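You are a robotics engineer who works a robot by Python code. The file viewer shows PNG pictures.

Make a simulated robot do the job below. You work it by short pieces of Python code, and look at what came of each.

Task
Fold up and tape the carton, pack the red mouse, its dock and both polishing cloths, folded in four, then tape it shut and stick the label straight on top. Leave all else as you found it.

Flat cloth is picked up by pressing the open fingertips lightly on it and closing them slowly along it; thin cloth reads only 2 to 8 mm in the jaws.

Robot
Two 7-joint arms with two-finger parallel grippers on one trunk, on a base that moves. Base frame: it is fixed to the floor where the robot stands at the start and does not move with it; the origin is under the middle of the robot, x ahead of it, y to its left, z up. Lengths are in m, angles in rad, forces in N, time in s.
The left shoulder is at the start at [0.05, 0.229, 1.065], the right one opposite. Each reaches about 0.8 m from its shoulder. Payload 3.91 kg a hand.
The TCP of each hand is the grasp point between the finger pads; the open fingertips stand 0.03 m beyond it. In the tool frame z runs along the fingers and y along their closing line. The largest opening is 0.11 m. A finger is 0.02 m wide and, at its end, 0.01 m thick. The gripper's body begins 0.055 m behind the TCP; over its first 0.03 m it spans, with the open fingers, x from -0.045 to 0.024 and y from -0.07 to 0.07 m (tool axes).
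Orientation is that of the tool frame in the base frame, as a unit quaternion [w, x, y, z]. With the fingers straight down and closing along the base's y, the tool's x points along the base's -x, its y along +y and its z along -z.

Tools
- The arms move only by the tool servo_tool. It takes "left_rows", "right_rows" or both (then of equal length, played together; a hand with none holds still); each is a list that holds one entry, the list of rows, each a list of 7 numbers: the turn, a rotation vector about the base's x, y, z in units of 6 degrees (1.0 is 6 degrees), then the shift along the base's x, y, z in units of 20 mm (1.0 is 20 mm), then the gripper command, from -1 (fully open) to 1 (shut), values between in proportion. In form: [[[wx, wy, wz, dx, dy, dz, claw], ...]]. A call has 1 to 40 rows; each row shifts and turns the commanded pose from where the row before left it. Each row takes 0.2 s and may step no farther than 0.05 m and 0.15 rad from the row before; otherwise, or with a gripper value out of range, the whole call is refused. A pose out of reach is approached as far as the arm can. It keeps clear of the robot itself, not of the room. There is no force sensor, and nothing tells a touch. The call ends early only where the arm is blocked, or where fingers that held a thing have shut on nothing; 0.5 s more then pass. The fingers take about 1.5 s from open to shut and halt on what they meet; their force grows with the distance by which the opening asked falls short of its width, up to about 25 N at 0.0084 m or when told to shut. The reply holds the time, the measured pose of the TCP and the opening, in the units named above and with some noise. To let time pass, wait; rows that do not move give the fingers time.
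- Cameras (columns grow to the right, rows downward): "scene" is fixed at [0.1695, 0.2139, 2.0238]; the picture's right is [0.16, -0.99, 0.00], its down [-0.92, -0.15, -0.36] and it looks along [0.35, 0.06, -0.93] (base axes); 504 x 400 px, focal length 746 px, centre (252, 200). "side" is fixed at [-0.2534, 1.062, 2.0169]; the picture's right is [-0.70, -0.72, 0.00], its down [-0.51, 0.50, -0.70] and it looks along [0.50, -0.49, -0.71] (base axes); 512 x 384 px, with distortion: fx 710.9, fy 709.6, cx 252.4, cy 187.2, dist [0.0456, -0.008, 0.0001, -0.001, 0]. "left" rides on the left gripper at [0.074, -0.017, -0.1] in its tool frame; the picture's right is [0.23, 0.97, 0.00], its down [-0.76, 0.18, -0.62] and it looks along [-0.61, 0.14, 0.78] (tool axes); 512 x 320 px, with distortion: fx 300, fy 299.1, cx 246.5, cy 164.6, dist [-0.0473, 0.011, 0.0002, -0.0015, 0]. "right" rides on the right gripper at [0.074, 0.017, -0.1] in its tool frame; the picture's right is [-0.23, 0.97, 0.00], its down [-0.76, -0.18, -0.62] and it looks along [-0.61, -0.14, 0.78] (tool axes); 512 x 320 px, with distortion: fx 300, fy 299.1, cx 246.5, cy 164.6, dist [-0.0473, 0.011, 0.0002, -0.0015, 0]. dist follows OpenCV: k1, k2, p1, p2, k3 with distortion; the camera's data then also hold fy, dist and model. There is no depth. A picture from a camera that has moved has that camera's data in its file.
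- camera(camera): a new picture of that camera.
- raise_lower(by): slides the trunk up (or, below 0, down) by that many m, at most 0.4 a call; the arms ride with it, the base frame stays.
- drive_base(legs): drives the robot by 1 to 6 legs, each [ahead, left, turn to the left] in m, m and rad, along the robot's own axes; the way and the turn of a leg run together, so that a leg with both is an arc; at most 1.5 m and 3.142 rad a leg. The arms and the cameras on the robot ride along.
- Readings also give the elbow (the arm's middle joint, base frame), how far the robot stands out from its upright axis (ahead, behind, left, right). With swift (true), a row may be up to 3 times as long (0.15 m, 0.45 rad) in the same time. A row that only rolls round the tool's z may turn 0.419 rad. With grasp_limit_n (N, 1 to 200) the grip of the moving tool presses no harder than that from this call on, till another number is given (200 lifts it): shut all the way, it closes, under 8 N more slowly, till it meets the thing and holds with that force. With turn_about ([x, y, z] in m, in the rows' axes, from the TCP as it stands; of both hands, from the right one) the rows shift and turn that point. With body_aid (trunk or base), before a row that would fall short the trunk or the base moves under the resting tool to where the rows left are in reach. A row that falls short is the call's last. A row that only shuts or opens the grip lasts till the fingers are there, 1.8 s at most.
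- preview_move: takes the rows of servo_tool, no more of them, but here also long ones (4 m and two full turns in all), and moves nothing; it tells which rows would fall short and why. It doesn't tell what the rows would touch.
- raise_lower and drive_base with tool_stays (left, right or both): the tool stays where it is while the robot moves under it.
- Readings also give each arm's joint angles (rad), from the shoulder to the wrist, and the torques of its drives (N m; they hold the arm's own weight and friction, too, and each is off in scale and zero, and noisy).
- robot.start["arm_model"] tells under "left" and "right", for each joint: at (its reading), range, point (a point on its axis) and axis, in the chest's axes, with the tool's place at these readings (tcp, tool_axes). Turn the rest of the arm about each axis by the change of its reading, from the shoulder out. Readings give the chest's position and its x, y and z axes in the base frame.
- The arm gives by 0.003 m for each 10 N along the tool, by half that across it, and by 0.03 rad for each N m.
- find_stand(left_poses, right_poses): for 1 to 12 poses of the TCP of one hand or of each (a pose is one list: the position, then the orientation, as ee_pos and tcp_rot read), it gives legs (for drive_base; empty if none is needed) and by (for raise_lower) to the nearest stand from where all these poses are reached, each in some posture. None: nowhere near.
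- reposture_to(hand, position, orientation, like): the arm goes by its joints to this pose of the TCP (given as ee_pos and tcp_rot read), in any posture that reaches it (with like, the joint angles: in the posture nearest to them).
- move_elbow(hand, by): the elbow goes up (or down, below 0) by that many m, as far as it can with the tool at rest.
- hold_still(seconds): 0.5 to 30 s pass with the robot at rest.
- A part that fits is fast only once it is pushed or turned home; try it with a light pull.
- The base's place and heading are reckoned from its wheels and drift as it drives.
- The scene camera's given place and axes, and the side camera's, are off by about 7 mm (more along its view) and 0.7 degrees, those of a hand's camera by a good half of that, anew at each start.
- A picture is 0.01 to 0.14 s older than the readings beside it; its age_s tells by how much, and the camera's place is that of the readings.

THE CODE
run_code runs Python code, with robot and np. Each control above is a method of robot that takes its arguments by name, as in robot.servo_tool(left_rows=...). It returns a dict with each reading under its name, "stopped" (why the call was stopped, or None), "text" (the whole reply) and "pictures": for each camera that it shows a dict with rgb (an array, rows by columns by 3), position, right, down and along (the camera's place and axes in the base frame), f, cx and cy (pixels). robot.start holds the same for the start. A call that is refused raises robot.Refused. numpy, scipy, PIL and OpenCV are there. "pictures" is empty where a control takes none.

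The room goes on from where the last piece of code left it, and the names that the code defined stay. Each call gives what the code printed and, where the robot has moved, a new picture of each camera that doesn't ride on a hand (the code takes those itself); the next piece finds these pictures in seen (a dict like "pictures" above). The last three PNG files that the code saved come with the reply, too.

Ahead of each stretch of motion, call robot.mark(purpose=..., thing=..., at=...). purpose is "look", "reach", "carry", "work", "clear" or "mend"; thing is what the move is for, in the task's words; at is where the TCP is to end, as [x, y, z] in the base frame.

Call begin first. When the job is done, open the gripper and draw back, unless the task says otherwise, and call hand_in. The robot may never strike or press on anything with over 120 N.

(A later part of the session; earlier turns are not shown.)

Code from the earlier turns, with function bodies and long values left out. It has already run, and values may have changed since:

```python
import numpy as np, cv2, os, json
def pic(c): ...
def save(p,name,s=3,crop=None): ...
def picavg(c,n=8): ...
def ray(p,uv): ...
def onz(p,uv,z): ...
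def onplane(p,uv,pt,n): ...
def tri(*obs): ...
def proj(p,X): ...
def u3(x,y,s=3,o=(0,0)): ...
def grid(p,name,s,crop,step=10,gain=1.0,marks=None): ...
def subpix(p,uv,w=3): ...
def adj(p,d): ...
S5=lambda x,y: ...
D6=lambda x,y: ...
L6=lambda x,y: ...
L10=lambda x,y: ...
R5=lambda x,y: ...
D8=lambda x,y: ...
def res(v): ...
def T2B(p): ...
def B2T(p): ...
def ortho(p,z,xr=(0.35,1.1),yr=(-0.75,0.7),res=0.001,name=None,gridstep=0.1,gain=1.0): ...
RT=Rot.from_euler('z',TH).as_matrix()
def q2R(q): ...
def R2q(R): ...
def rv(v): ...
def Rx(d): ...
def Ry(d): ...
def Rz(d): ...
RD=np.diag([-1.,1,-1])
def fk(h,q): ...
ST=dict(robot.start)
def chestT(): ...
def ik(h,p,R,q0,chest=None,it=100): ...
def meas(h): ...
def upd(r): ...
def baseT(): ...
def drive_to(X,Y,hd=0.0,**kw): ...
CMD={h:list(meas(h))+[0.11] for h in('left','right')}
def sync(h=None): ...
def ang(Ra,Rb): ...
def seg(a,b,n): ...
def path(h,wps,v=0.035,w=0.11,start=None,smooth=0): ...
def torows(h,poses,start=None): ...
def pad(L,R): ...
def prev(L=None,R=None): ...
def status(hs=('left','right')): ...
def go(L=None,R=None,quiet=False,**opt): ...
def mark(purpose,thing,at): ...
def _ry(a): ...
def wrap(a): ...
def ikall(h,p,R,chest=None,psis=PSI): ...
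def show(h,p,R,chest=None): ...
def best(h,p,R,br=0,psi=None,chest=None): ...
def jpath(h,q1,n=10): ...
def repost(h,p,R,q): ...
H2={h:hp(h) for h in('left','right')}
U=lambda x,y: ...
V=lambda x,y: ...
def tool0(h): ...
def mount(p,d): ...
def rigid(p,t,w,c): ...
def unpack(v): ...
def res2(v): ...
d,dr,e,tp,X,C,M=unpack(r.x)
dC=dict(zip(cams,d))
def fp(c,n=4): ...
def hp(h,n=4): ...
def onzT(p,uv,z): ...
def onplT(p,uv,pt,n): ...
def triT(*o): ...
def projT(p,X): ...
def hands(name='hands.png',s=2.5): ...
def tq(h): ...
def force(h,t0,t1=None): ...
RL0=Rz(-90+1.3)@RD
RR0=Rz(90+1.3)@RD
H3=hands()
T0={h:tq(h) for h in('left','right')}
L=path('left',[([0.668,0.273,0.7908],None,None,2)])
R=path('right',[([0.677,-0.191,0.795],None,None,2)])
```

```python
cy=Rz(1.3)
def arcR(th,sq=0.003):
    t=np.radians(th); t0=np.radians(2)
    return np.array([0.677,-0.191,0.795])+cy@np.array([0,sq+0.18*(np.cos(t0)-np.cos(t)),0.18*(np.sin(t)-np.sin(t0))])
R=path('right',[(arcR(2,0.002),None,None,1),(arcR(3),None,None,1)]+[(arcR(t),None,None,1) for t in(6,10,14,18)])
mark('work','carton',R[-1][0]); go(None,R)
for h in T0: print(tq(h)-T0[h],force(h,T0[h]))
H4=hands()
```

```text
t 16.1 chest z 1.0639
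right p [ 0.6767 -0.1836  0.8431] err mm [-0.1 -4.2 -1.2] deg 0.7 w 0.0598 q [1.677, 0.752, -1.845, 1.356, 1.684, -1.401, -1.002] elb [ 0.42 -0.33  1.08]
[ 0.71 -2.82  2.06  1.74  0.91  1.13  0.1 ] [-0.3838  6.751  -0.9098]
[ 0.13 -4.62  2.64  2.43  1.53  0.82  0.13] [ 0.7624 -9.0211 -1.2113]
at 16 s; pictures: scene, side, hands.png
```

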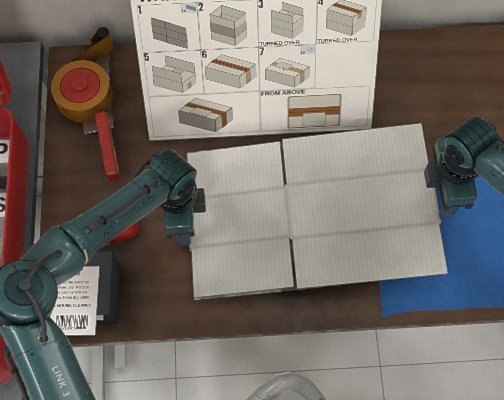

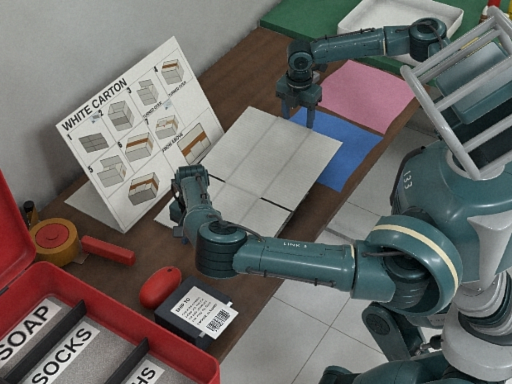

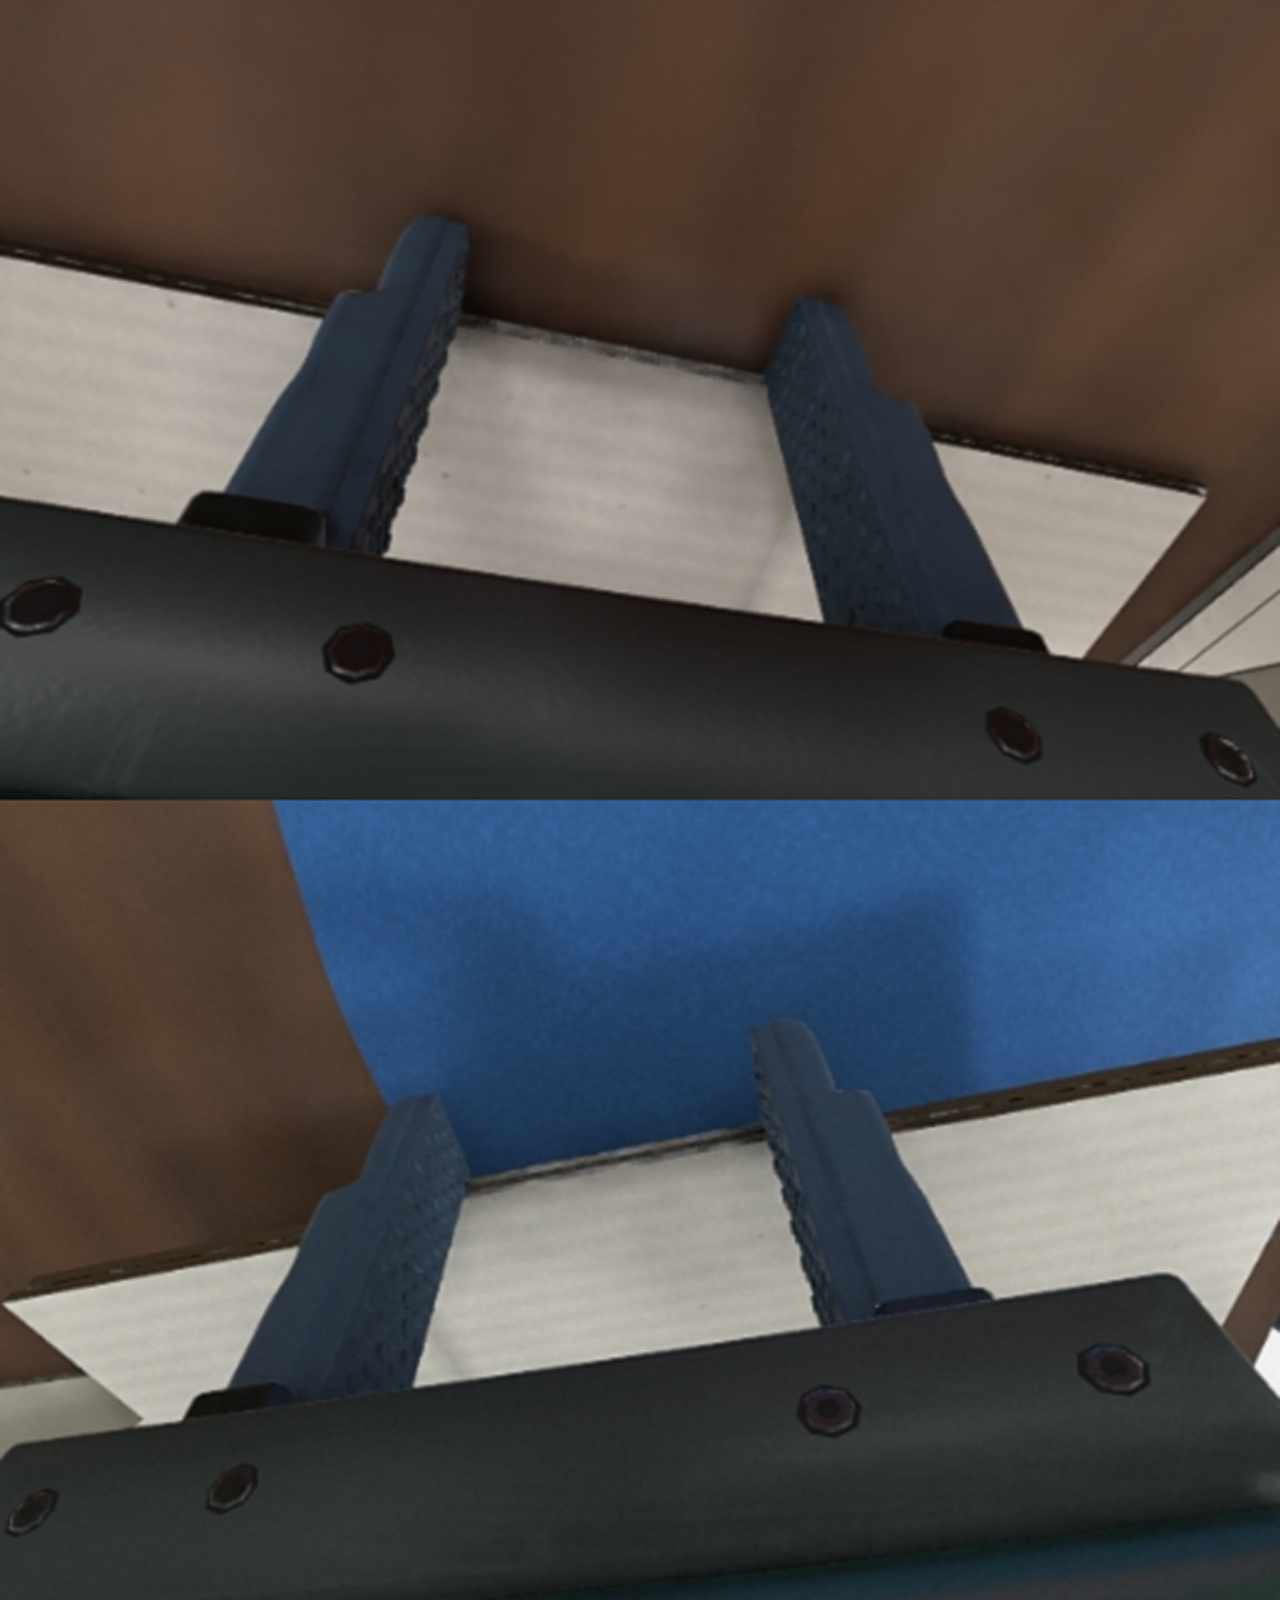

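```python
status()
s1,d1=fp('scene'),fp('side')
save(s1,'a.png',5,(180,115,460,310)); save(d1,'b.png',6,(145,100,360,275))
```

```text
left p [0.668  0.2769 0.7908] err mm [-0.   3.9  0. ] deg 0.7 w 0.0601 q [1.66, 0.508, -1.995, 1.351, 1.733, -1.23, -0.757] elb [0.46 0.46 1.08]
right p [ 0.6767 -0.1836  0.8431] err mm [-0.1 -4.2 -1.2] deg 0.7 w 0.0598 q [1.677, 0.752, -1.845, 1.356, 1.684, -1.401, -1.002] elb [ 0.42 -0.33  1.08]
at 16 s; pictures: a.png, b.png
```

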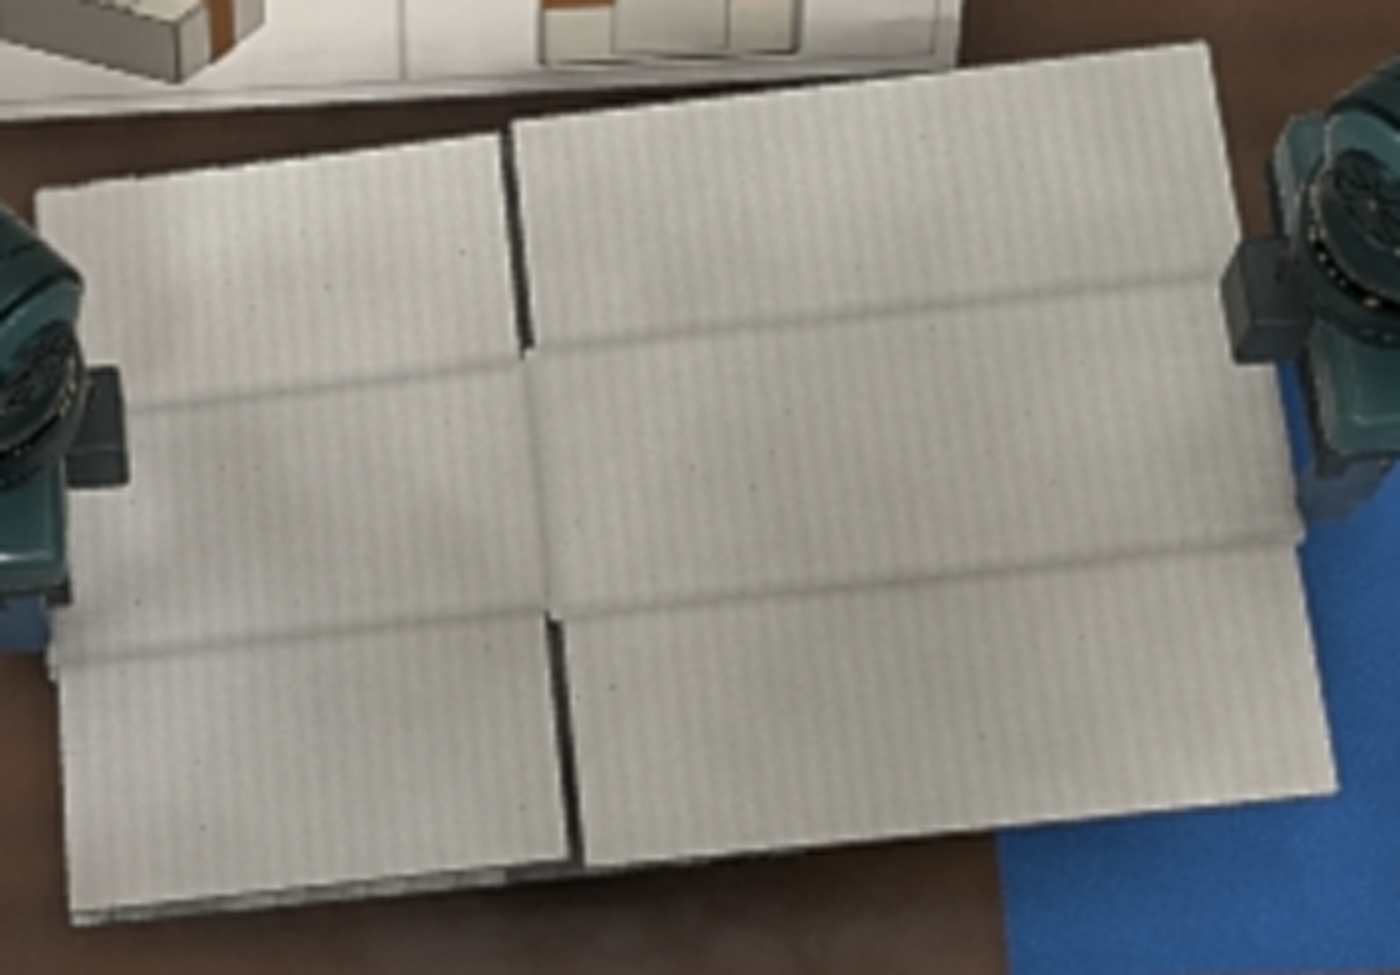

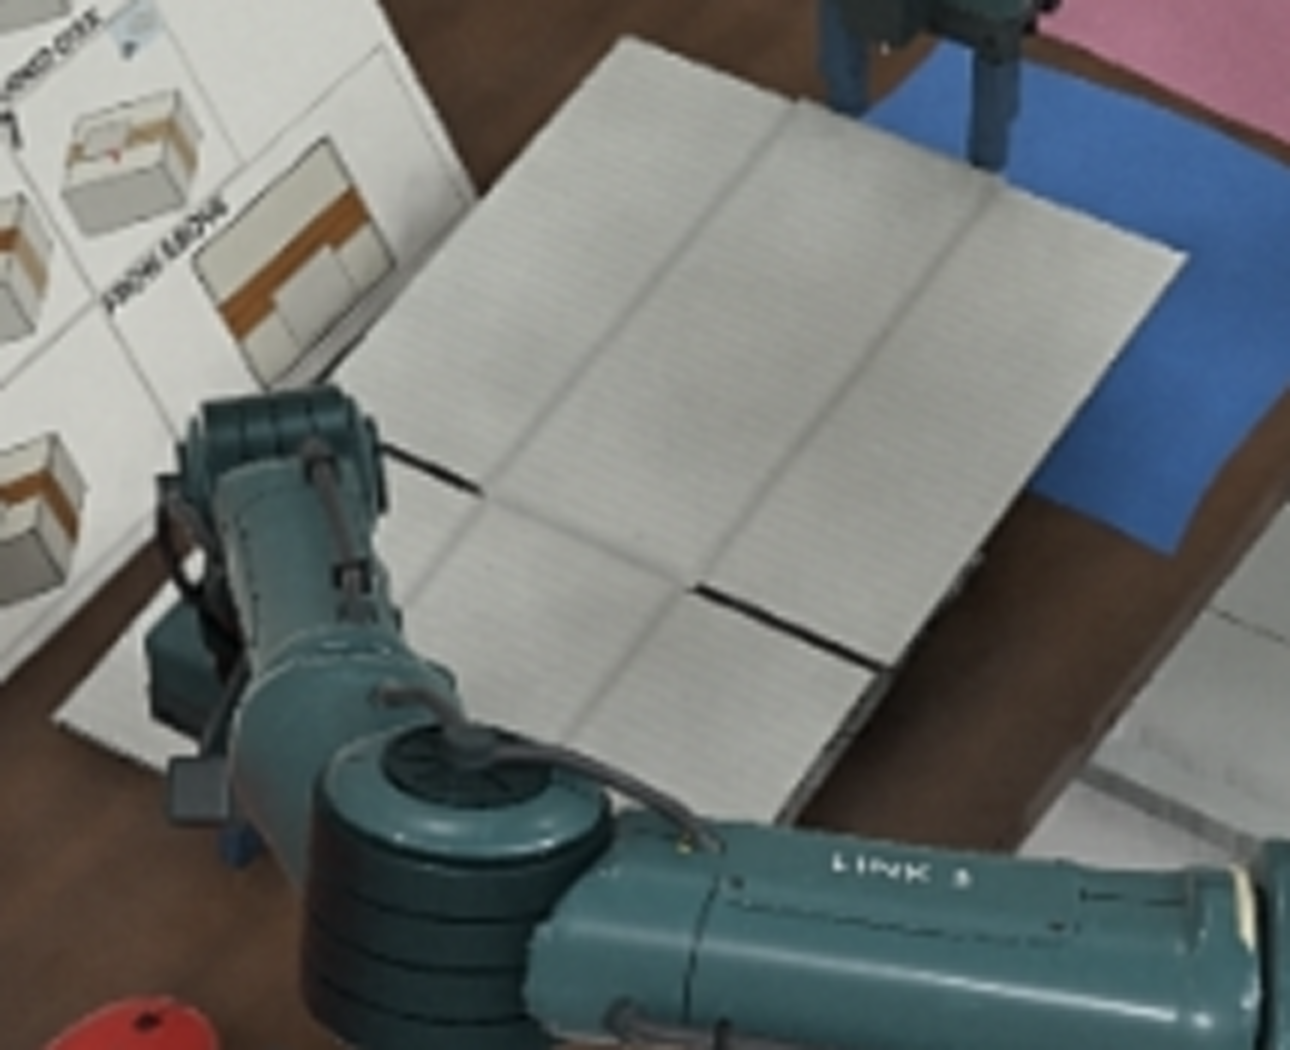

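```python
print(triT((s1,u3(553,615,5,(180,115))),(d1,u3(697,588,6,(145,100)))),triT((s1,u3(1338,791,5,(180,115))),(d1,u3(1189,255,6,(145,100)))))
R=path('right',[(arcR(t),None,None,1) for t in(21,24,26,28)])
mark('work','carton',R[-1][0]); go(None,R); status(['left'])
for h in T0: print(tq(h)-T0[h],force(h,T0[h]))
s1,d1=fp('scene'),fp('side')
save(s1,'a.png',4,(170,95,470,310))
```

```text
(array([0.6192, 0.0862, 0.7923]), array([0.0015, 0.0015])) (array([ 0.5359, -0.1711,  0.8202]), array([0.0004, 0.0004]))
t 17.4 chest z 1.0657
right p [ 0.6768 -0.175   0.873 ] err mm [ 0.3 -7.9 -0.2] deg 1.2 w 0.0598 q [1.735, 0.735, -1.845, 1.365, 1.709, -1.452, -0.981] elb [ 0.42 -0.33  1.1 ]
left p [0.668  0.2803 0.7909] err mm [-0.   7.3  0.1] deg 1.2 w 0.0601 q [1.66, 0.508, -2.0, 1.347, 1.728, -1.232, -0.759] elb [0.46 0.46 1.08]
[ 0.35 -5.57  3.87  2.58  1.82  2.17  0.13] [-1.0177 13.0443 -0.0517]
[-0.84 -9.01  3.67  3.99  2.97  1.76  0.11] [  0.9384 -17.4543   0.8187]
at 17 s; pictures: scene, side, a.png
```

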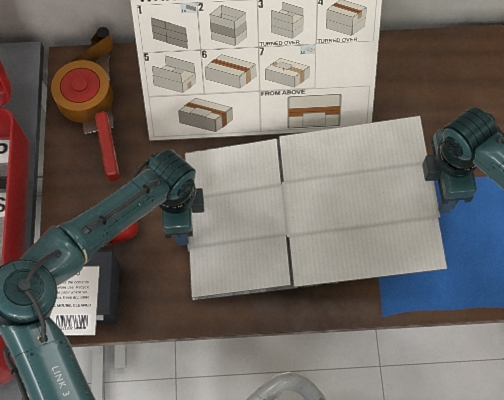

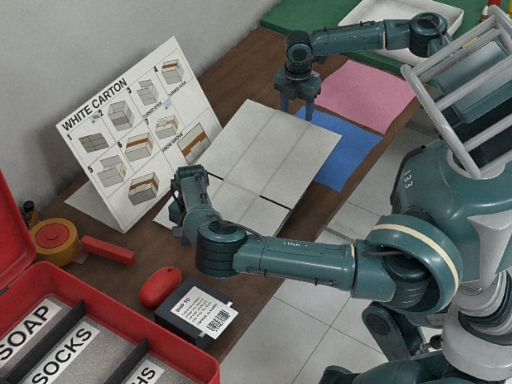

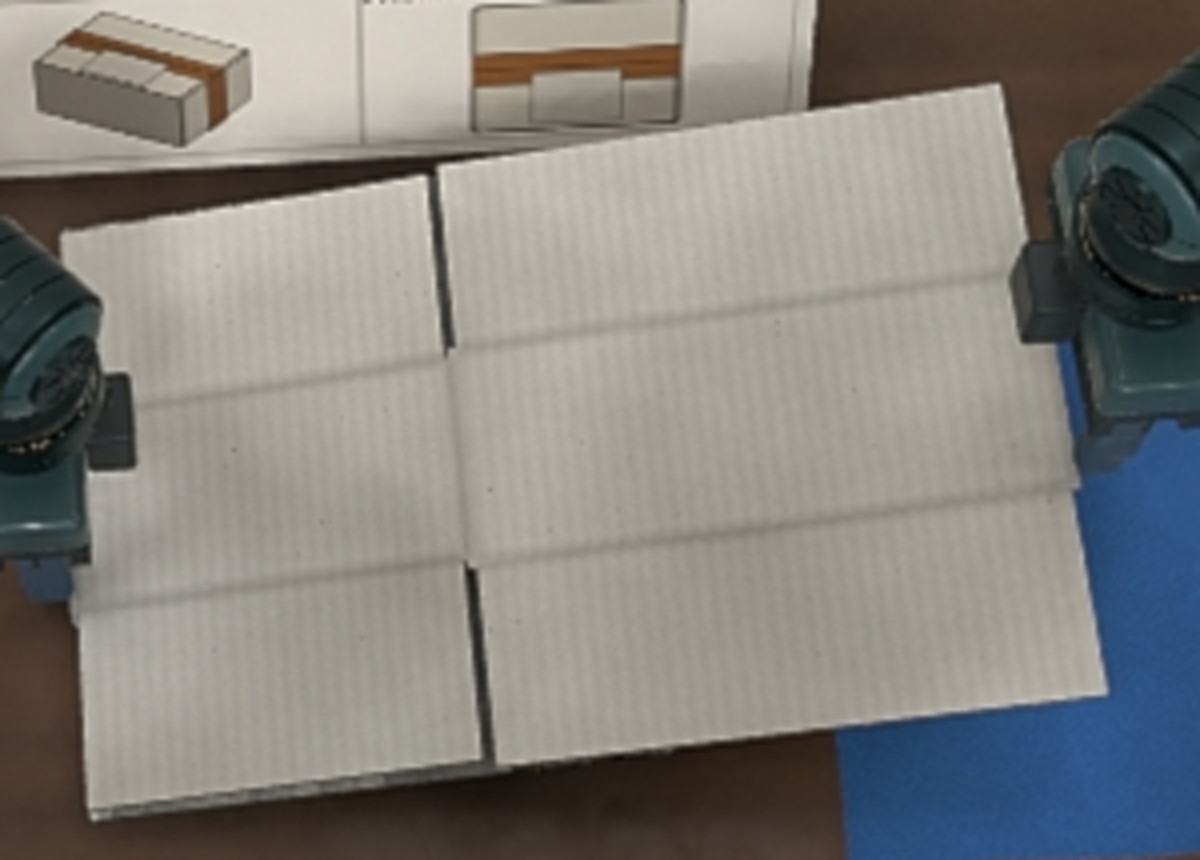

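```python
ths=[24,20,16,12,8,4,2]; sh=lambda i:np.array([-0.02*min(1,(i+1)/5),0,0])
R=path('right',[(arcR(t,0.003 if t>8 else 0.002)+sh(i),None,None,1) for i,t in enumerate(ths)]+[(arcR(2,-0.006)+sh(9),None,None,1)])
pl=CMD['left'][0].copy()
L=path('left',[(pl+sh(i),None,None,1) for i in range(7)]+[(pl+sh(9)+[0,0.005,0],None,None,1)])
def RRp(pitch,yaw=1.3): return Rz(yaw)@Ry(-(90-pitch))@Rz(90)@RD
RH=RRp(50)
def tcp_for(pt,R,loc): return np.array(pt,float)-R@np.array(loc,float)
pre=tcp_for([0.497,-0.04,0.785],RH,[0,0.025,0.03]); print(pre)
R2=path('right',[(R[-1][0]+[0,-0.003,0.03],None,None,2),([0.56,-0.11,0.86],RRp(68),0.05,5),(pre+[-0.008,0,0.012],RH,0.05,4),(pre,RH,0.05,1)],start=R[-1],smooth=1)
L2=path('left',[(L[-1][0]+[0,0.003,0.03],None,None,2),([0.67,0.13,0.835],None,0.03,6),([0.672,0.105,0.812],None,0.03,3)],start=L[-1],smooth=1)
prev(L+L2,R+R2); show('right',pre,RH)
```

```text
[ 0.4969 -0.04    0.8241]
every row is in reach
  right br 0 psi -15.0 140.0 best -15.0 [-0.18 -0.31 -0.31  2.48 -0.43 -1.64 -1.65] m 0.03 elb [ 0.15 -0.03  0.77]
  right br 1 psi -15.0 140.0 best -15.0 [-0.18 -0.31 -0.31  2.48  2.71  1.64  1.49] m 0.03 elb [ 0.15 -0.03  0.77]
at 17 s; pictures: scene, side
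```

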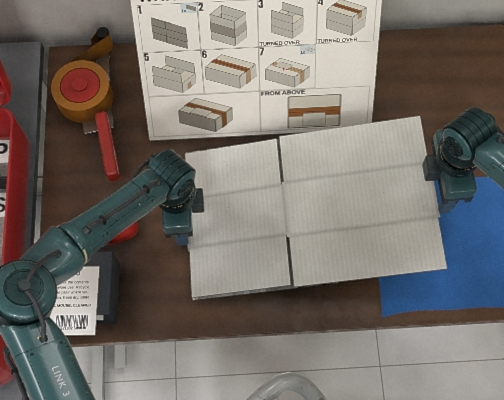

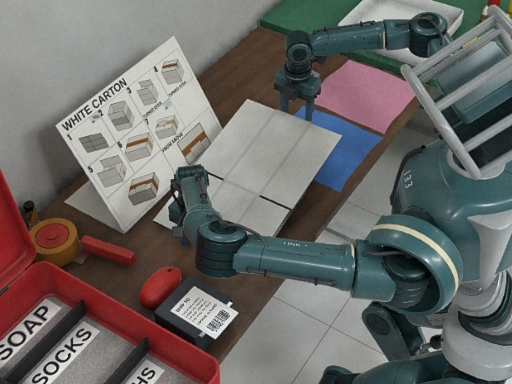

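```python
R=path('right',[(arcR(t,0.003 if t>8 else 0.002),None,None,1) for t in (23,18,12,6,2)]+[(arcR(2,-0.006),None,None,1)])
L=path('left',[(pl,None,None,5),(pl+[0,0.005,0],None,None,1)])
mark('mend','carton',R[-1][0]); go(L,R,quiet=True)
pre=tcp_for([0.517,-0.04,0.785],RH,[0,0.025,0.03])
R2=path('right',[(R[-1][0]+[0,-0.003,0.03],None,None,2),([0.58,-0.11,0.855],RRp(68),0.05,4),(pre+[-0.005,0,0.012],RH,0.05,4),(pre,RH,0.05,1)],smooth=1)
L2=path('left',[(L[-1][0]+[0,0.003,0.03],None,None,2),([0.69,0.13,0.835],None,0.03,6),([0.692,0.105,0.812],None,0.03,3)],smooth=1)
mark('reach','carton flap',pre); go(L2,R2)
H5=hands()
```

```text
t 21.8 chest z 1.0649
left p [0.6912 0.1048 0.8118] err mm [-0.8 -0.2 -0.2] deg 0.2 w 0.0297 q [1.607, 0.019, -1.909, 0.929, 1.808, -1.33, -0.682] elb [0.49 0.31 1.07]
right p [ 0.5166 -0.0397  0.824 ] err mm [-0.2  0.3 -0.1] deg 0.4 w 0.0499 q [1.562, 0.75, -1.983, 2.424, 0.552, -1.452, 0.276] elb [ 0.42 -0.33  1.06]
at 22 s; pictures: scene, side, hands.png
```

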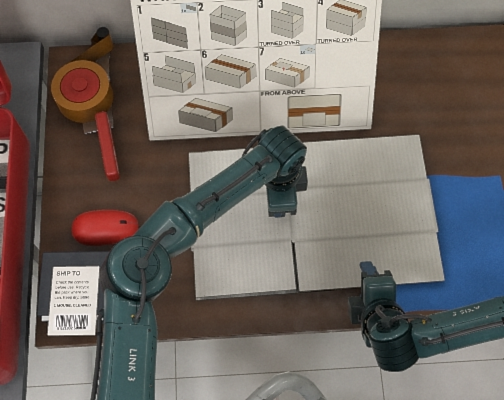

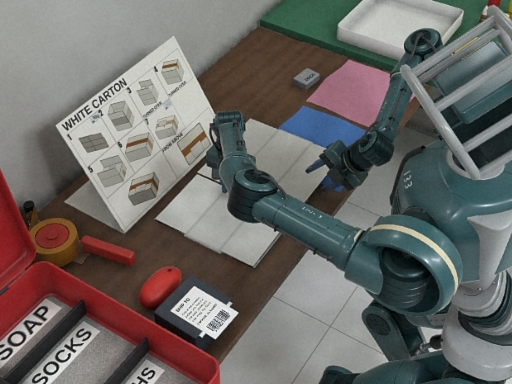

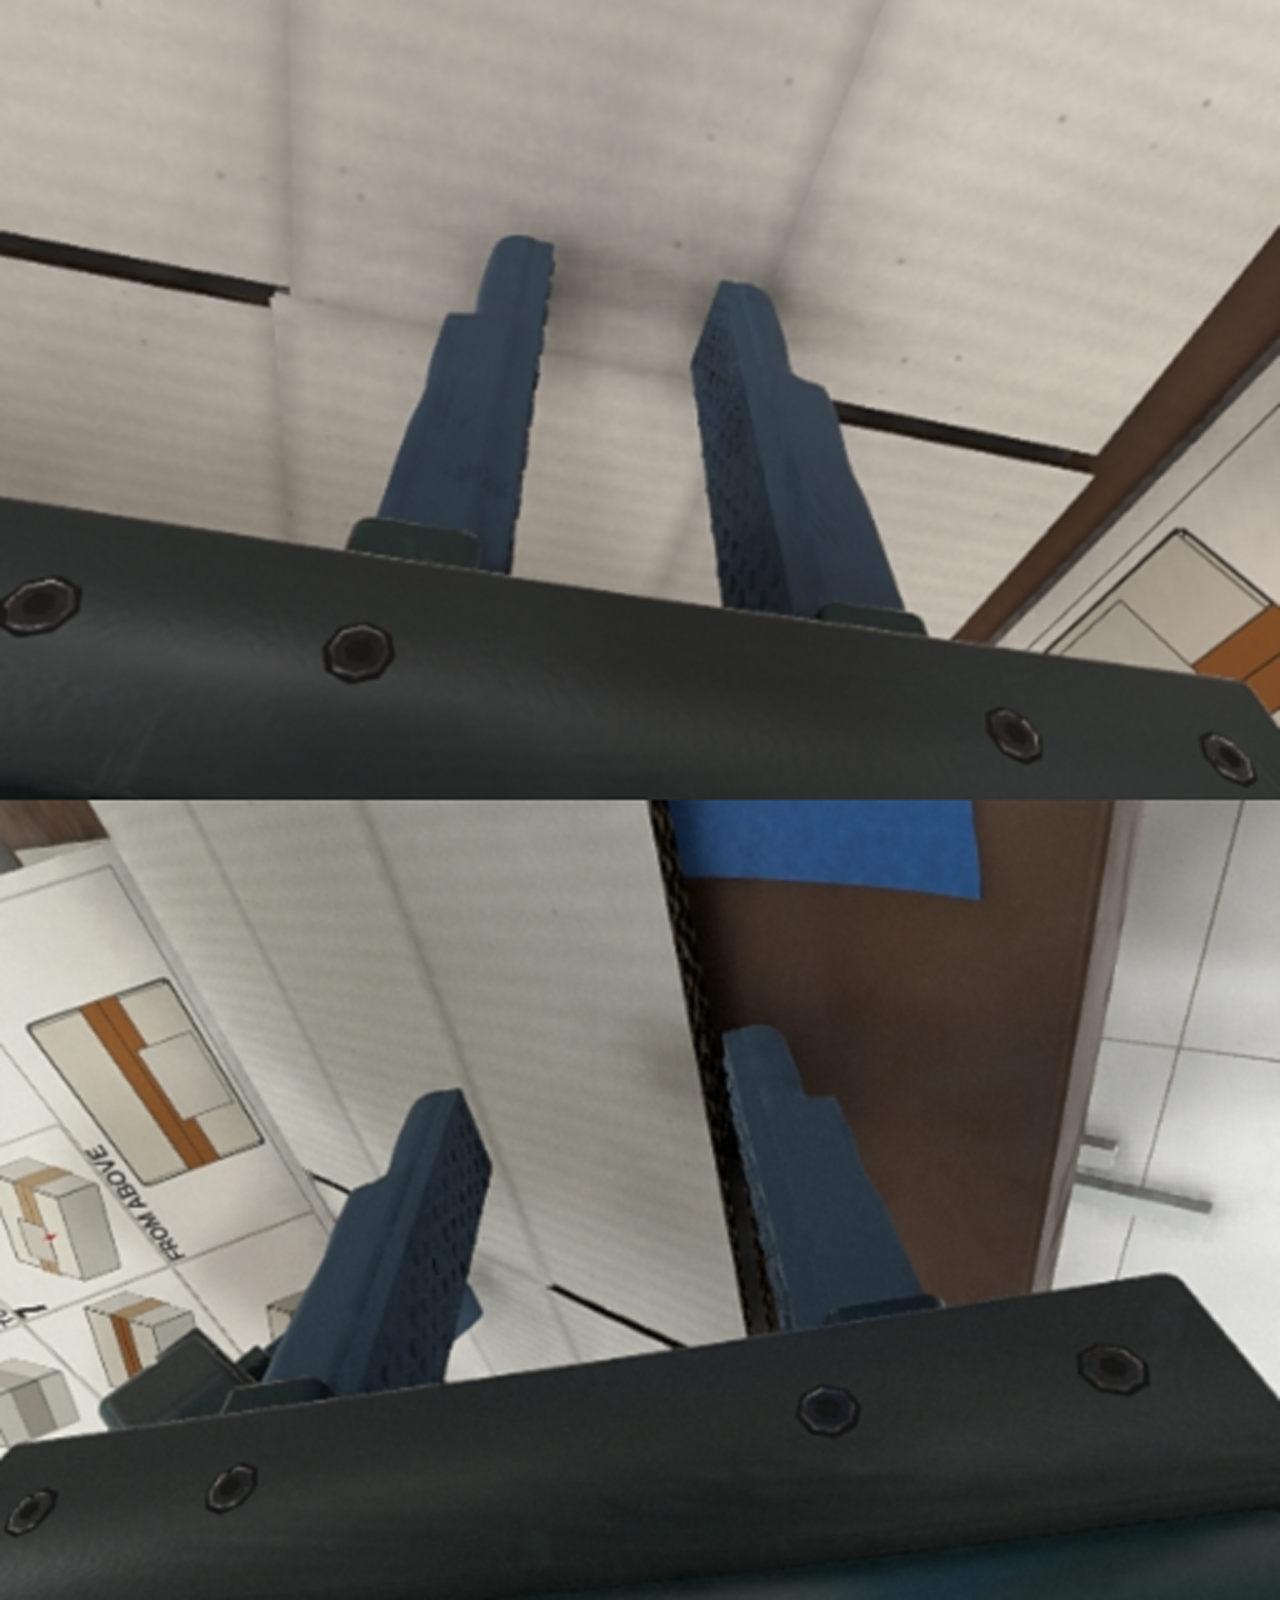

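```python
for uv in(V(649,802),V(694,1050),V(748,1335)): print(onzT(H5['right'],uv,0.773))
print(onzT(H5['right'],V(551,1287),0.773),onzT(H5['left'],U(271,297),0.773))
T0={h:tq(h) for h in('left','right')}
R=path('right',[(tcp_for([0.526,-0.04,0.7665],RH,[0,0.025,0.03]),None,None,2)])
L=path('left',[([0.692,0.105,0.8035],None,None,2)])
go(L,R)
for h in T0: print(force(h,T0[h]))
H6=hands(); grid(H6['right'],'a.png',6,(220,20,380,220),gain=2.0);
```

```text
[ 0.5339 -0.0864  0.773 ]
[ 0.5333 -0.0368  0.773 ]
[0.5307 0.0561 0.773 ]
[0.621  0.0798 0.773 ] [0.6221 0.0834 0.773 ]
t 22.7 chest z 1.0665
left p [0.6917 0.105  0.8038] err mm [-0.3  0.   0.3] deg 0.2 w 0.0297 q [1.59, 0.016, -1.913, 0.915, 1.799, -1.316, -0.686] elb [0.49 0.31 1.07]
right p [ 0.5259 -0.04    0.8064] err mm [0.  0.  0.8] deg 0.3 w 0.0493 q [1.534, 0.737, -2.019, 2.367, 0.501, -1.408, 0.281] elb [ 0.42 -0.33  1.05]
[0.3308 0.1322 1.3767]
[ 0.2312 -0.6689  2.599 ]
at 23 s; pictures: scene, side, hands.png, a.png
```

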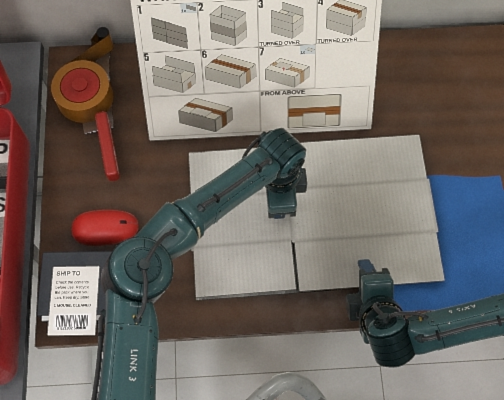

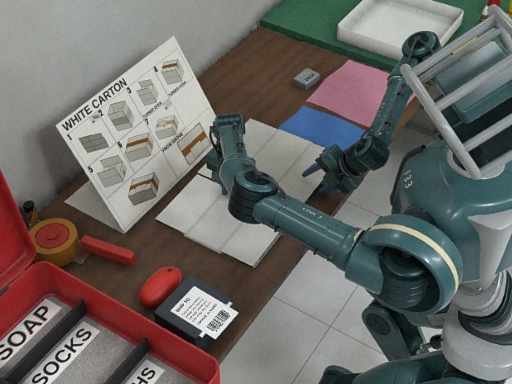

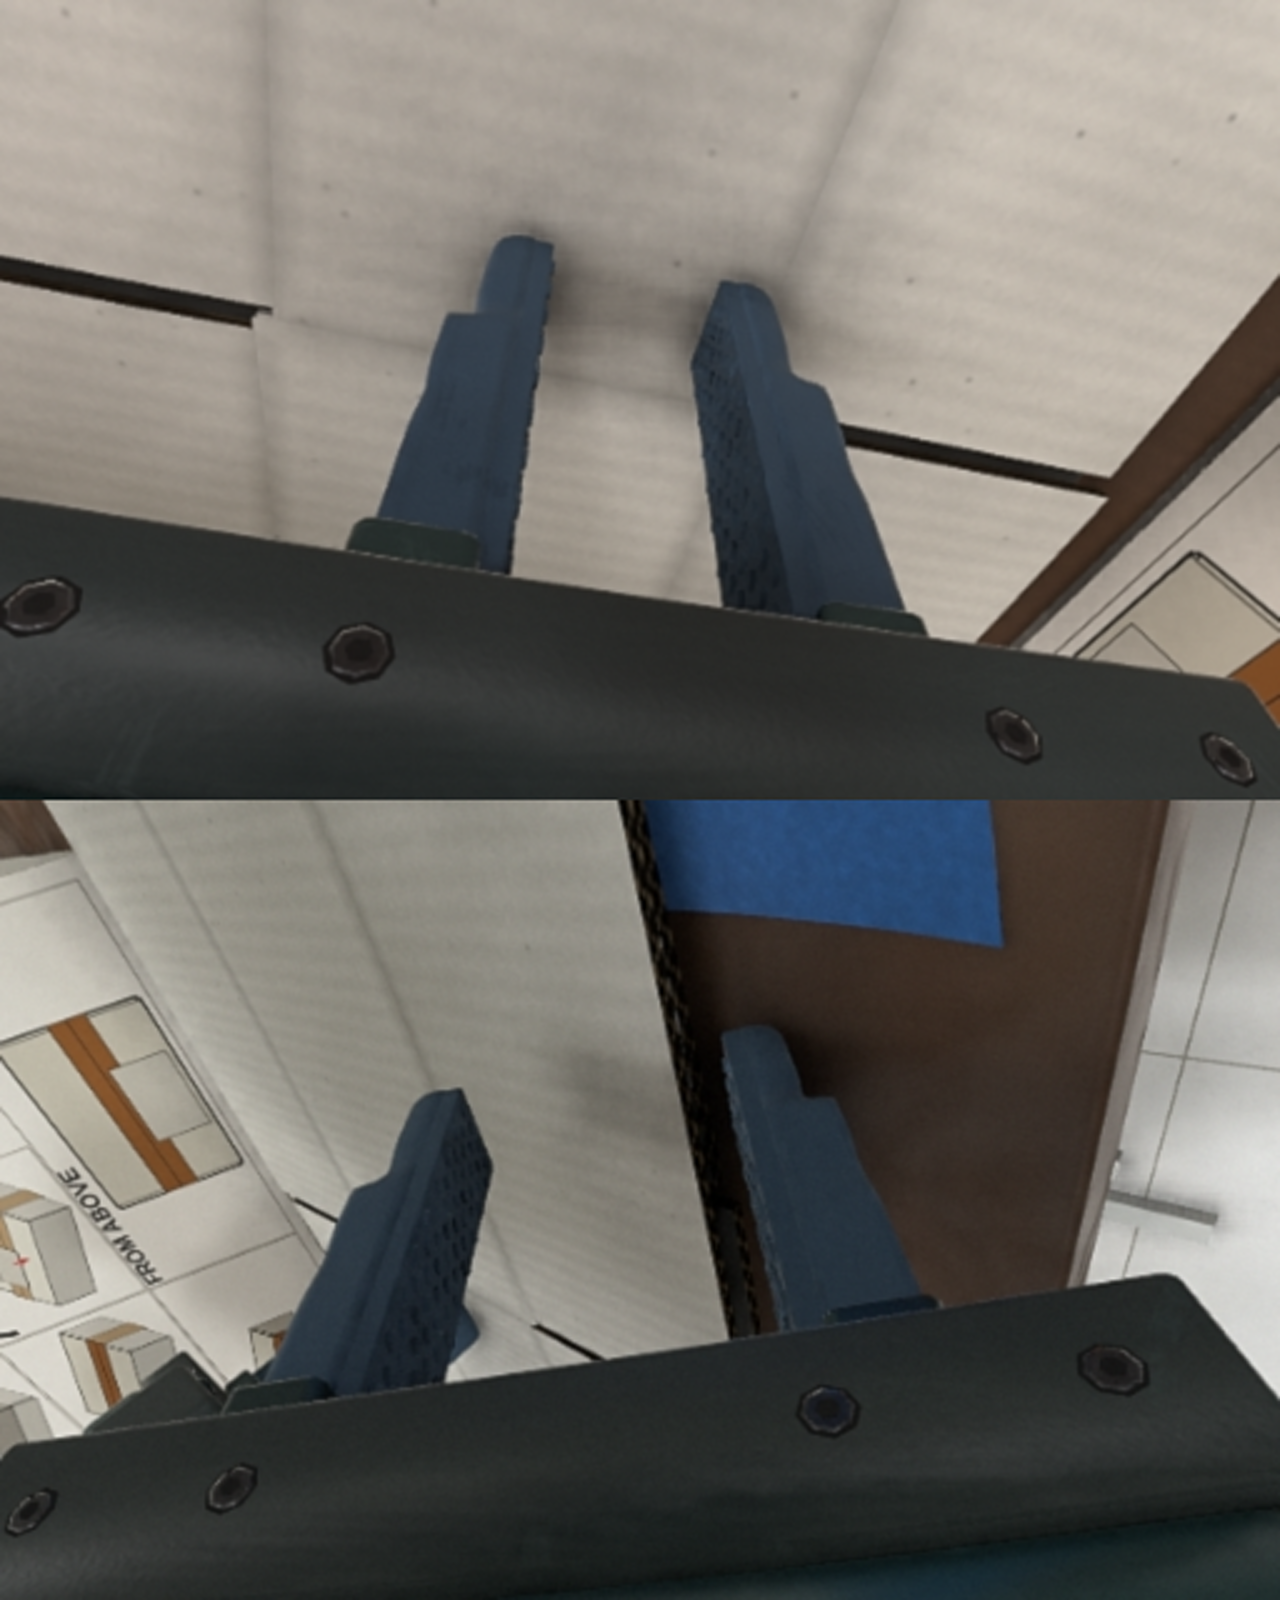

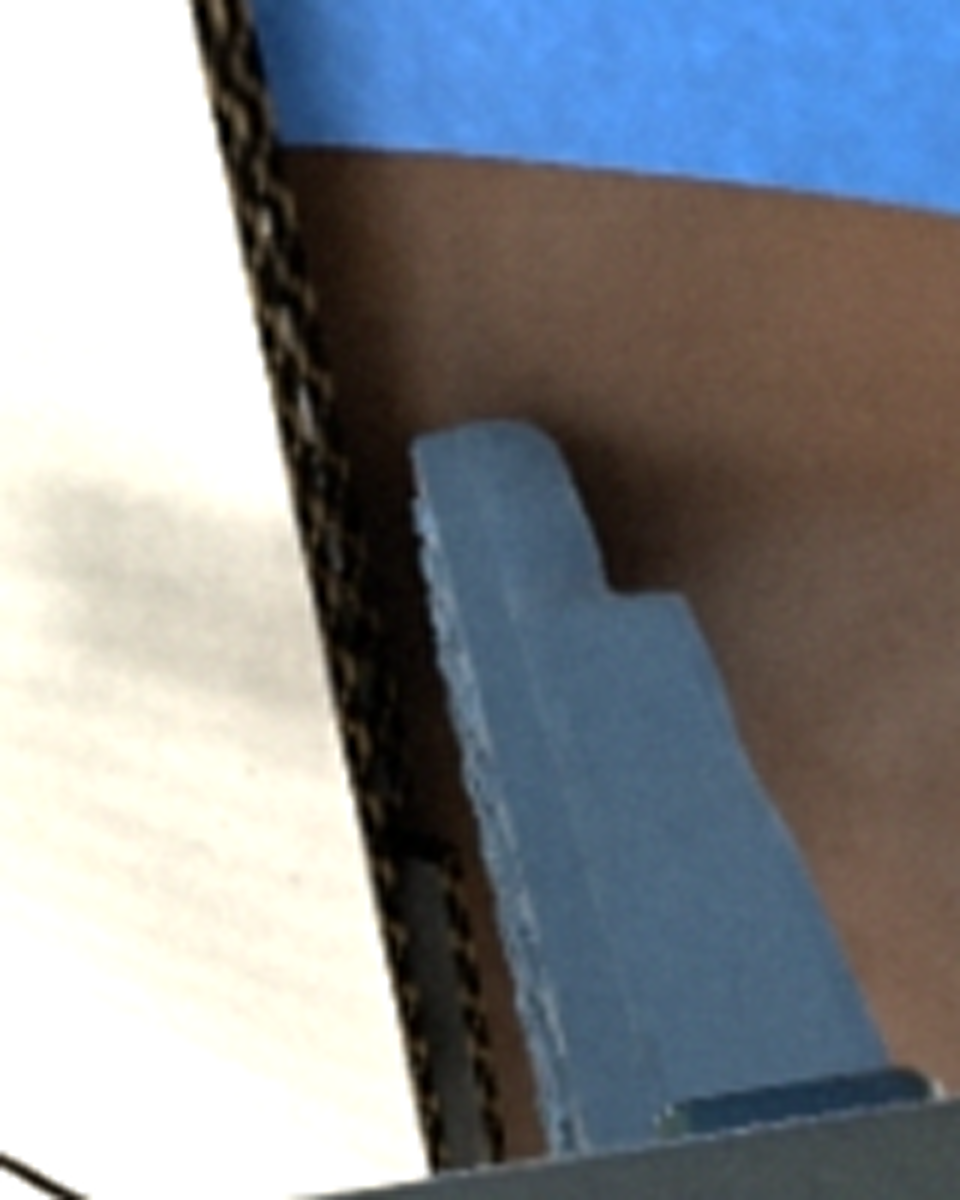

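```python
def edgeline(p,rows,x0,x1,sign=-1):
    g=cv2.cvtColor(p['rgb'],cv2.COLOR_RGB2GRAY).astype(float); out=[]
    for y in rows:
        a,b=int(x0(y)),int(x1(y)); d=sign*np.diff(g[y,a:b]); i=np.argmax(d); i=min(max(i,1),len(d)-2)
        w=np.clip(d[i-1:i+2],0,None); out.append((a+0.5+(w@np.arange(i-1,i+2))/w.sum(),y))
    return np.array(out)
def plane_of(p,pts):
    vs=np.array([ray(p,tuple(u))[1] for u in pts]); n=np.linalg.svd(vs)[2][-1]; return RT.T@n,B2T(p['position'])
e5=edgeline(H5['right'],range(5,205,10),lambda y:250+y*.186,lambda y:268+y*.186)
e6=edgeline(H6['right'],range(5,205,10),lambda y:238+y*.21,lambda y:256+y*.21)
n5,o5=plane_of(H5['right'],e5); n6,o6=plane_of(H6['right'],e6)
for Y in(-0.08,-0.04,0.0): print(np.linalg.solve([n5,n6,[0,1,0]],[n5@o5,n6@o6,Y]))
p,R=meas('right'); print('tip edge',p+R@[0,0.0247,0.03], onplT(H6['right'],u3(414,437,6,(220,20)),p+R@[0.01,0,0],R[:,0]))
```

```text
[ 0.5269 -0.08    0.7818]
[ 0.5246 -0.04    0.7834]
[0.5224 0.     0.7851]
tip edge [ 0.5261 -0.0399  0.7675] [ 0.5257 -0.0499  0.7674]
at 23 s; pictures: none, as the robot has not moved
```

```python
def hookp(b,lead=0.00015):
    t=np.radians(b); return np.array([0.538+0.09*(1-np.cos(t))+lead*b,-0.04,0.768+0.09*np.sin(t)])
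TP=[0,0.025,0.03]
R=path('right',[(tcp_for([0.533,-0.04,0.7675],RH,TP),None,None,1),(tcp_for(hookp(0),RH,TP),None,None,1)]+[(tcp_for(hookp(b),RH,TP),None,None,1) for b in(2,5,9,14)])
L=path('left',[(None,None,None,2),([0.692,0.105,0.8015],None,None,2)])
mark('work','carton flap',R[-1][0]); go(L,R)
for h in T0: print(force(h,T0[h]))
H7=hands()
```

```text
t 24.3 chest z 1.0664
left p [0.6935 0.1056 0.805 ] err mm [1.5 0.6 3.5] deg 0.4 w 0.0292 q [1.59, 0.016, -1.909, 0.911, 1.799, -1.316, -0.688] elb [0.49 0.31 1.07]
right p [ 0.542  -0.0402  0.8276] err mm [-0.6 -0.2 -1.2] deg 0.2 w 0.0506 q [1.587, 0.752, -1.97, 2.347, 0.592, -1.386, 0.218] elb [ 0.42 -0.33  1.06]
[2.7647 0.0456 5.8471]
[-2.5061 -0.6359 -3.9462]
at 24 s; pictures: scene, side, hands.png
```

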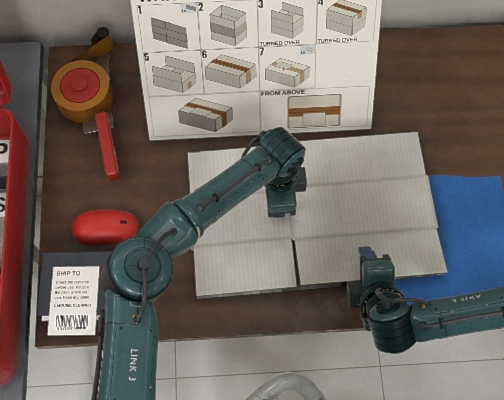

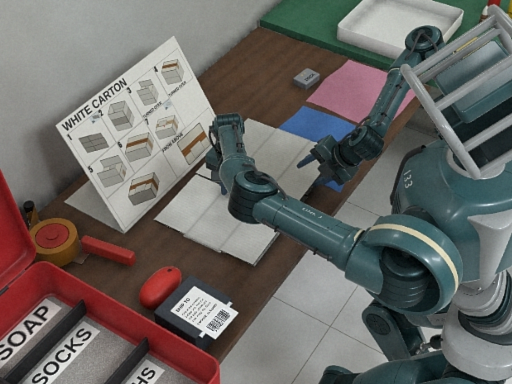

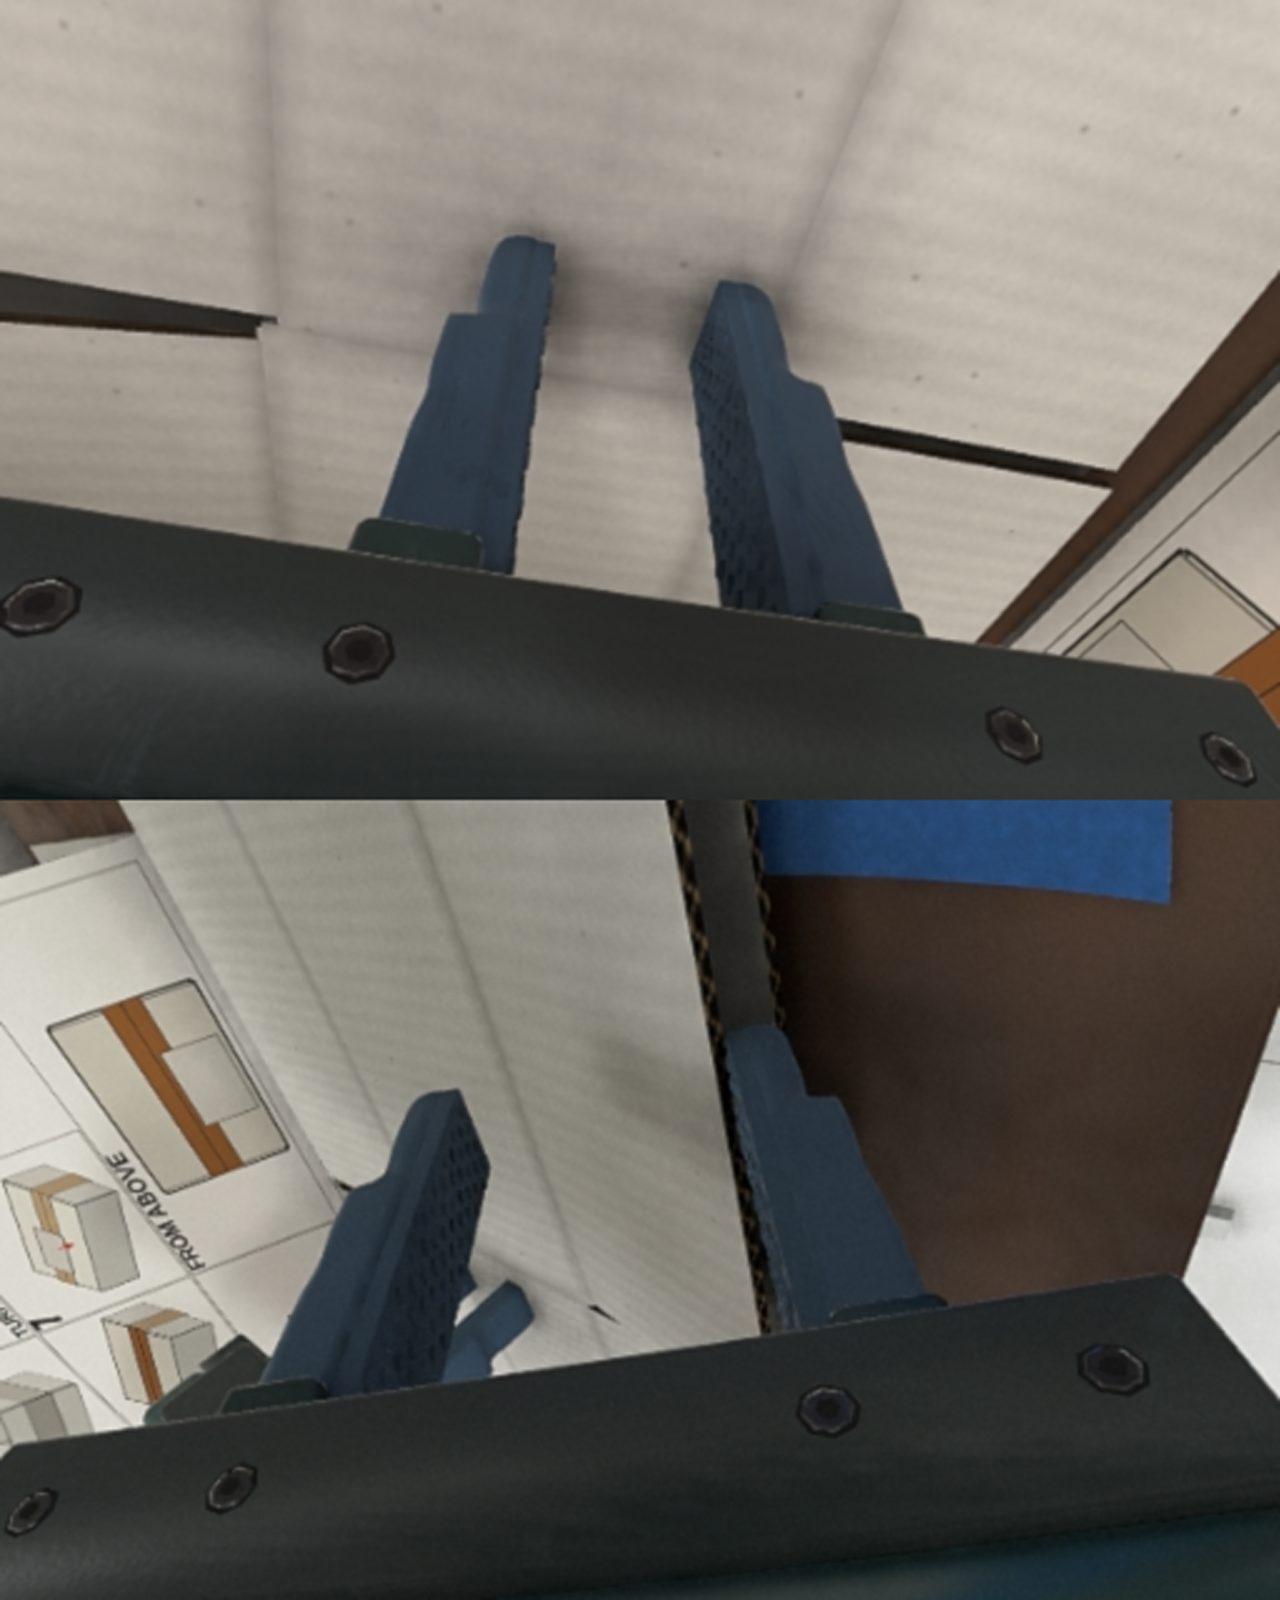

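```python
print(triT((H7['right'],V(592,1305)),(H7['left'],U(258,322))))
s1=fp('scene'); print(onzT(s1,subpix(s1,(416.5,131.5)),0.776))
R=path('right',[(tcp_for(hookp(b,0)+[0.0025+0.00003*b,0,0],RH,TP),None,None,1) for b in(20,27,34,41,48)])
mark('work','carton flap',R[-1][0]); go(None,R); status(['left'])
for h in T0: print(force(h,T0[h]))
H7=hands()
```

```text
(array([0.6258, 0.0824, 0.7746]), array([0.0013, 0.0013]))
[ 0.8239 -0.1669  0.776 ]
t 25.6 chest z 1.0615
right p [ 0.57   -0.0412  0.8731] err mm [-1.5 -1.2 -0.8] deg 0.4 w 0.0508 q [1.728, 0.766, -1.902, 2.297, 0.796, -1.346, 0.103] elb [ 0.42 -0.33  1.09]
left p [0.6949 0.1067 0.8061] err mm [2.9 1.7 4.6] deg 0.6 w 0.0284 q [1.6, 0.019, -1.908, 0.915, 1.799, -1.323, -0.686] elb [0.49 0.31 1.06]
[5.3315 1.4339 7.4082]
[-7.0309 -3.8425 -2.2314]
at 26 s; pictures: scene, side, hands.png
```

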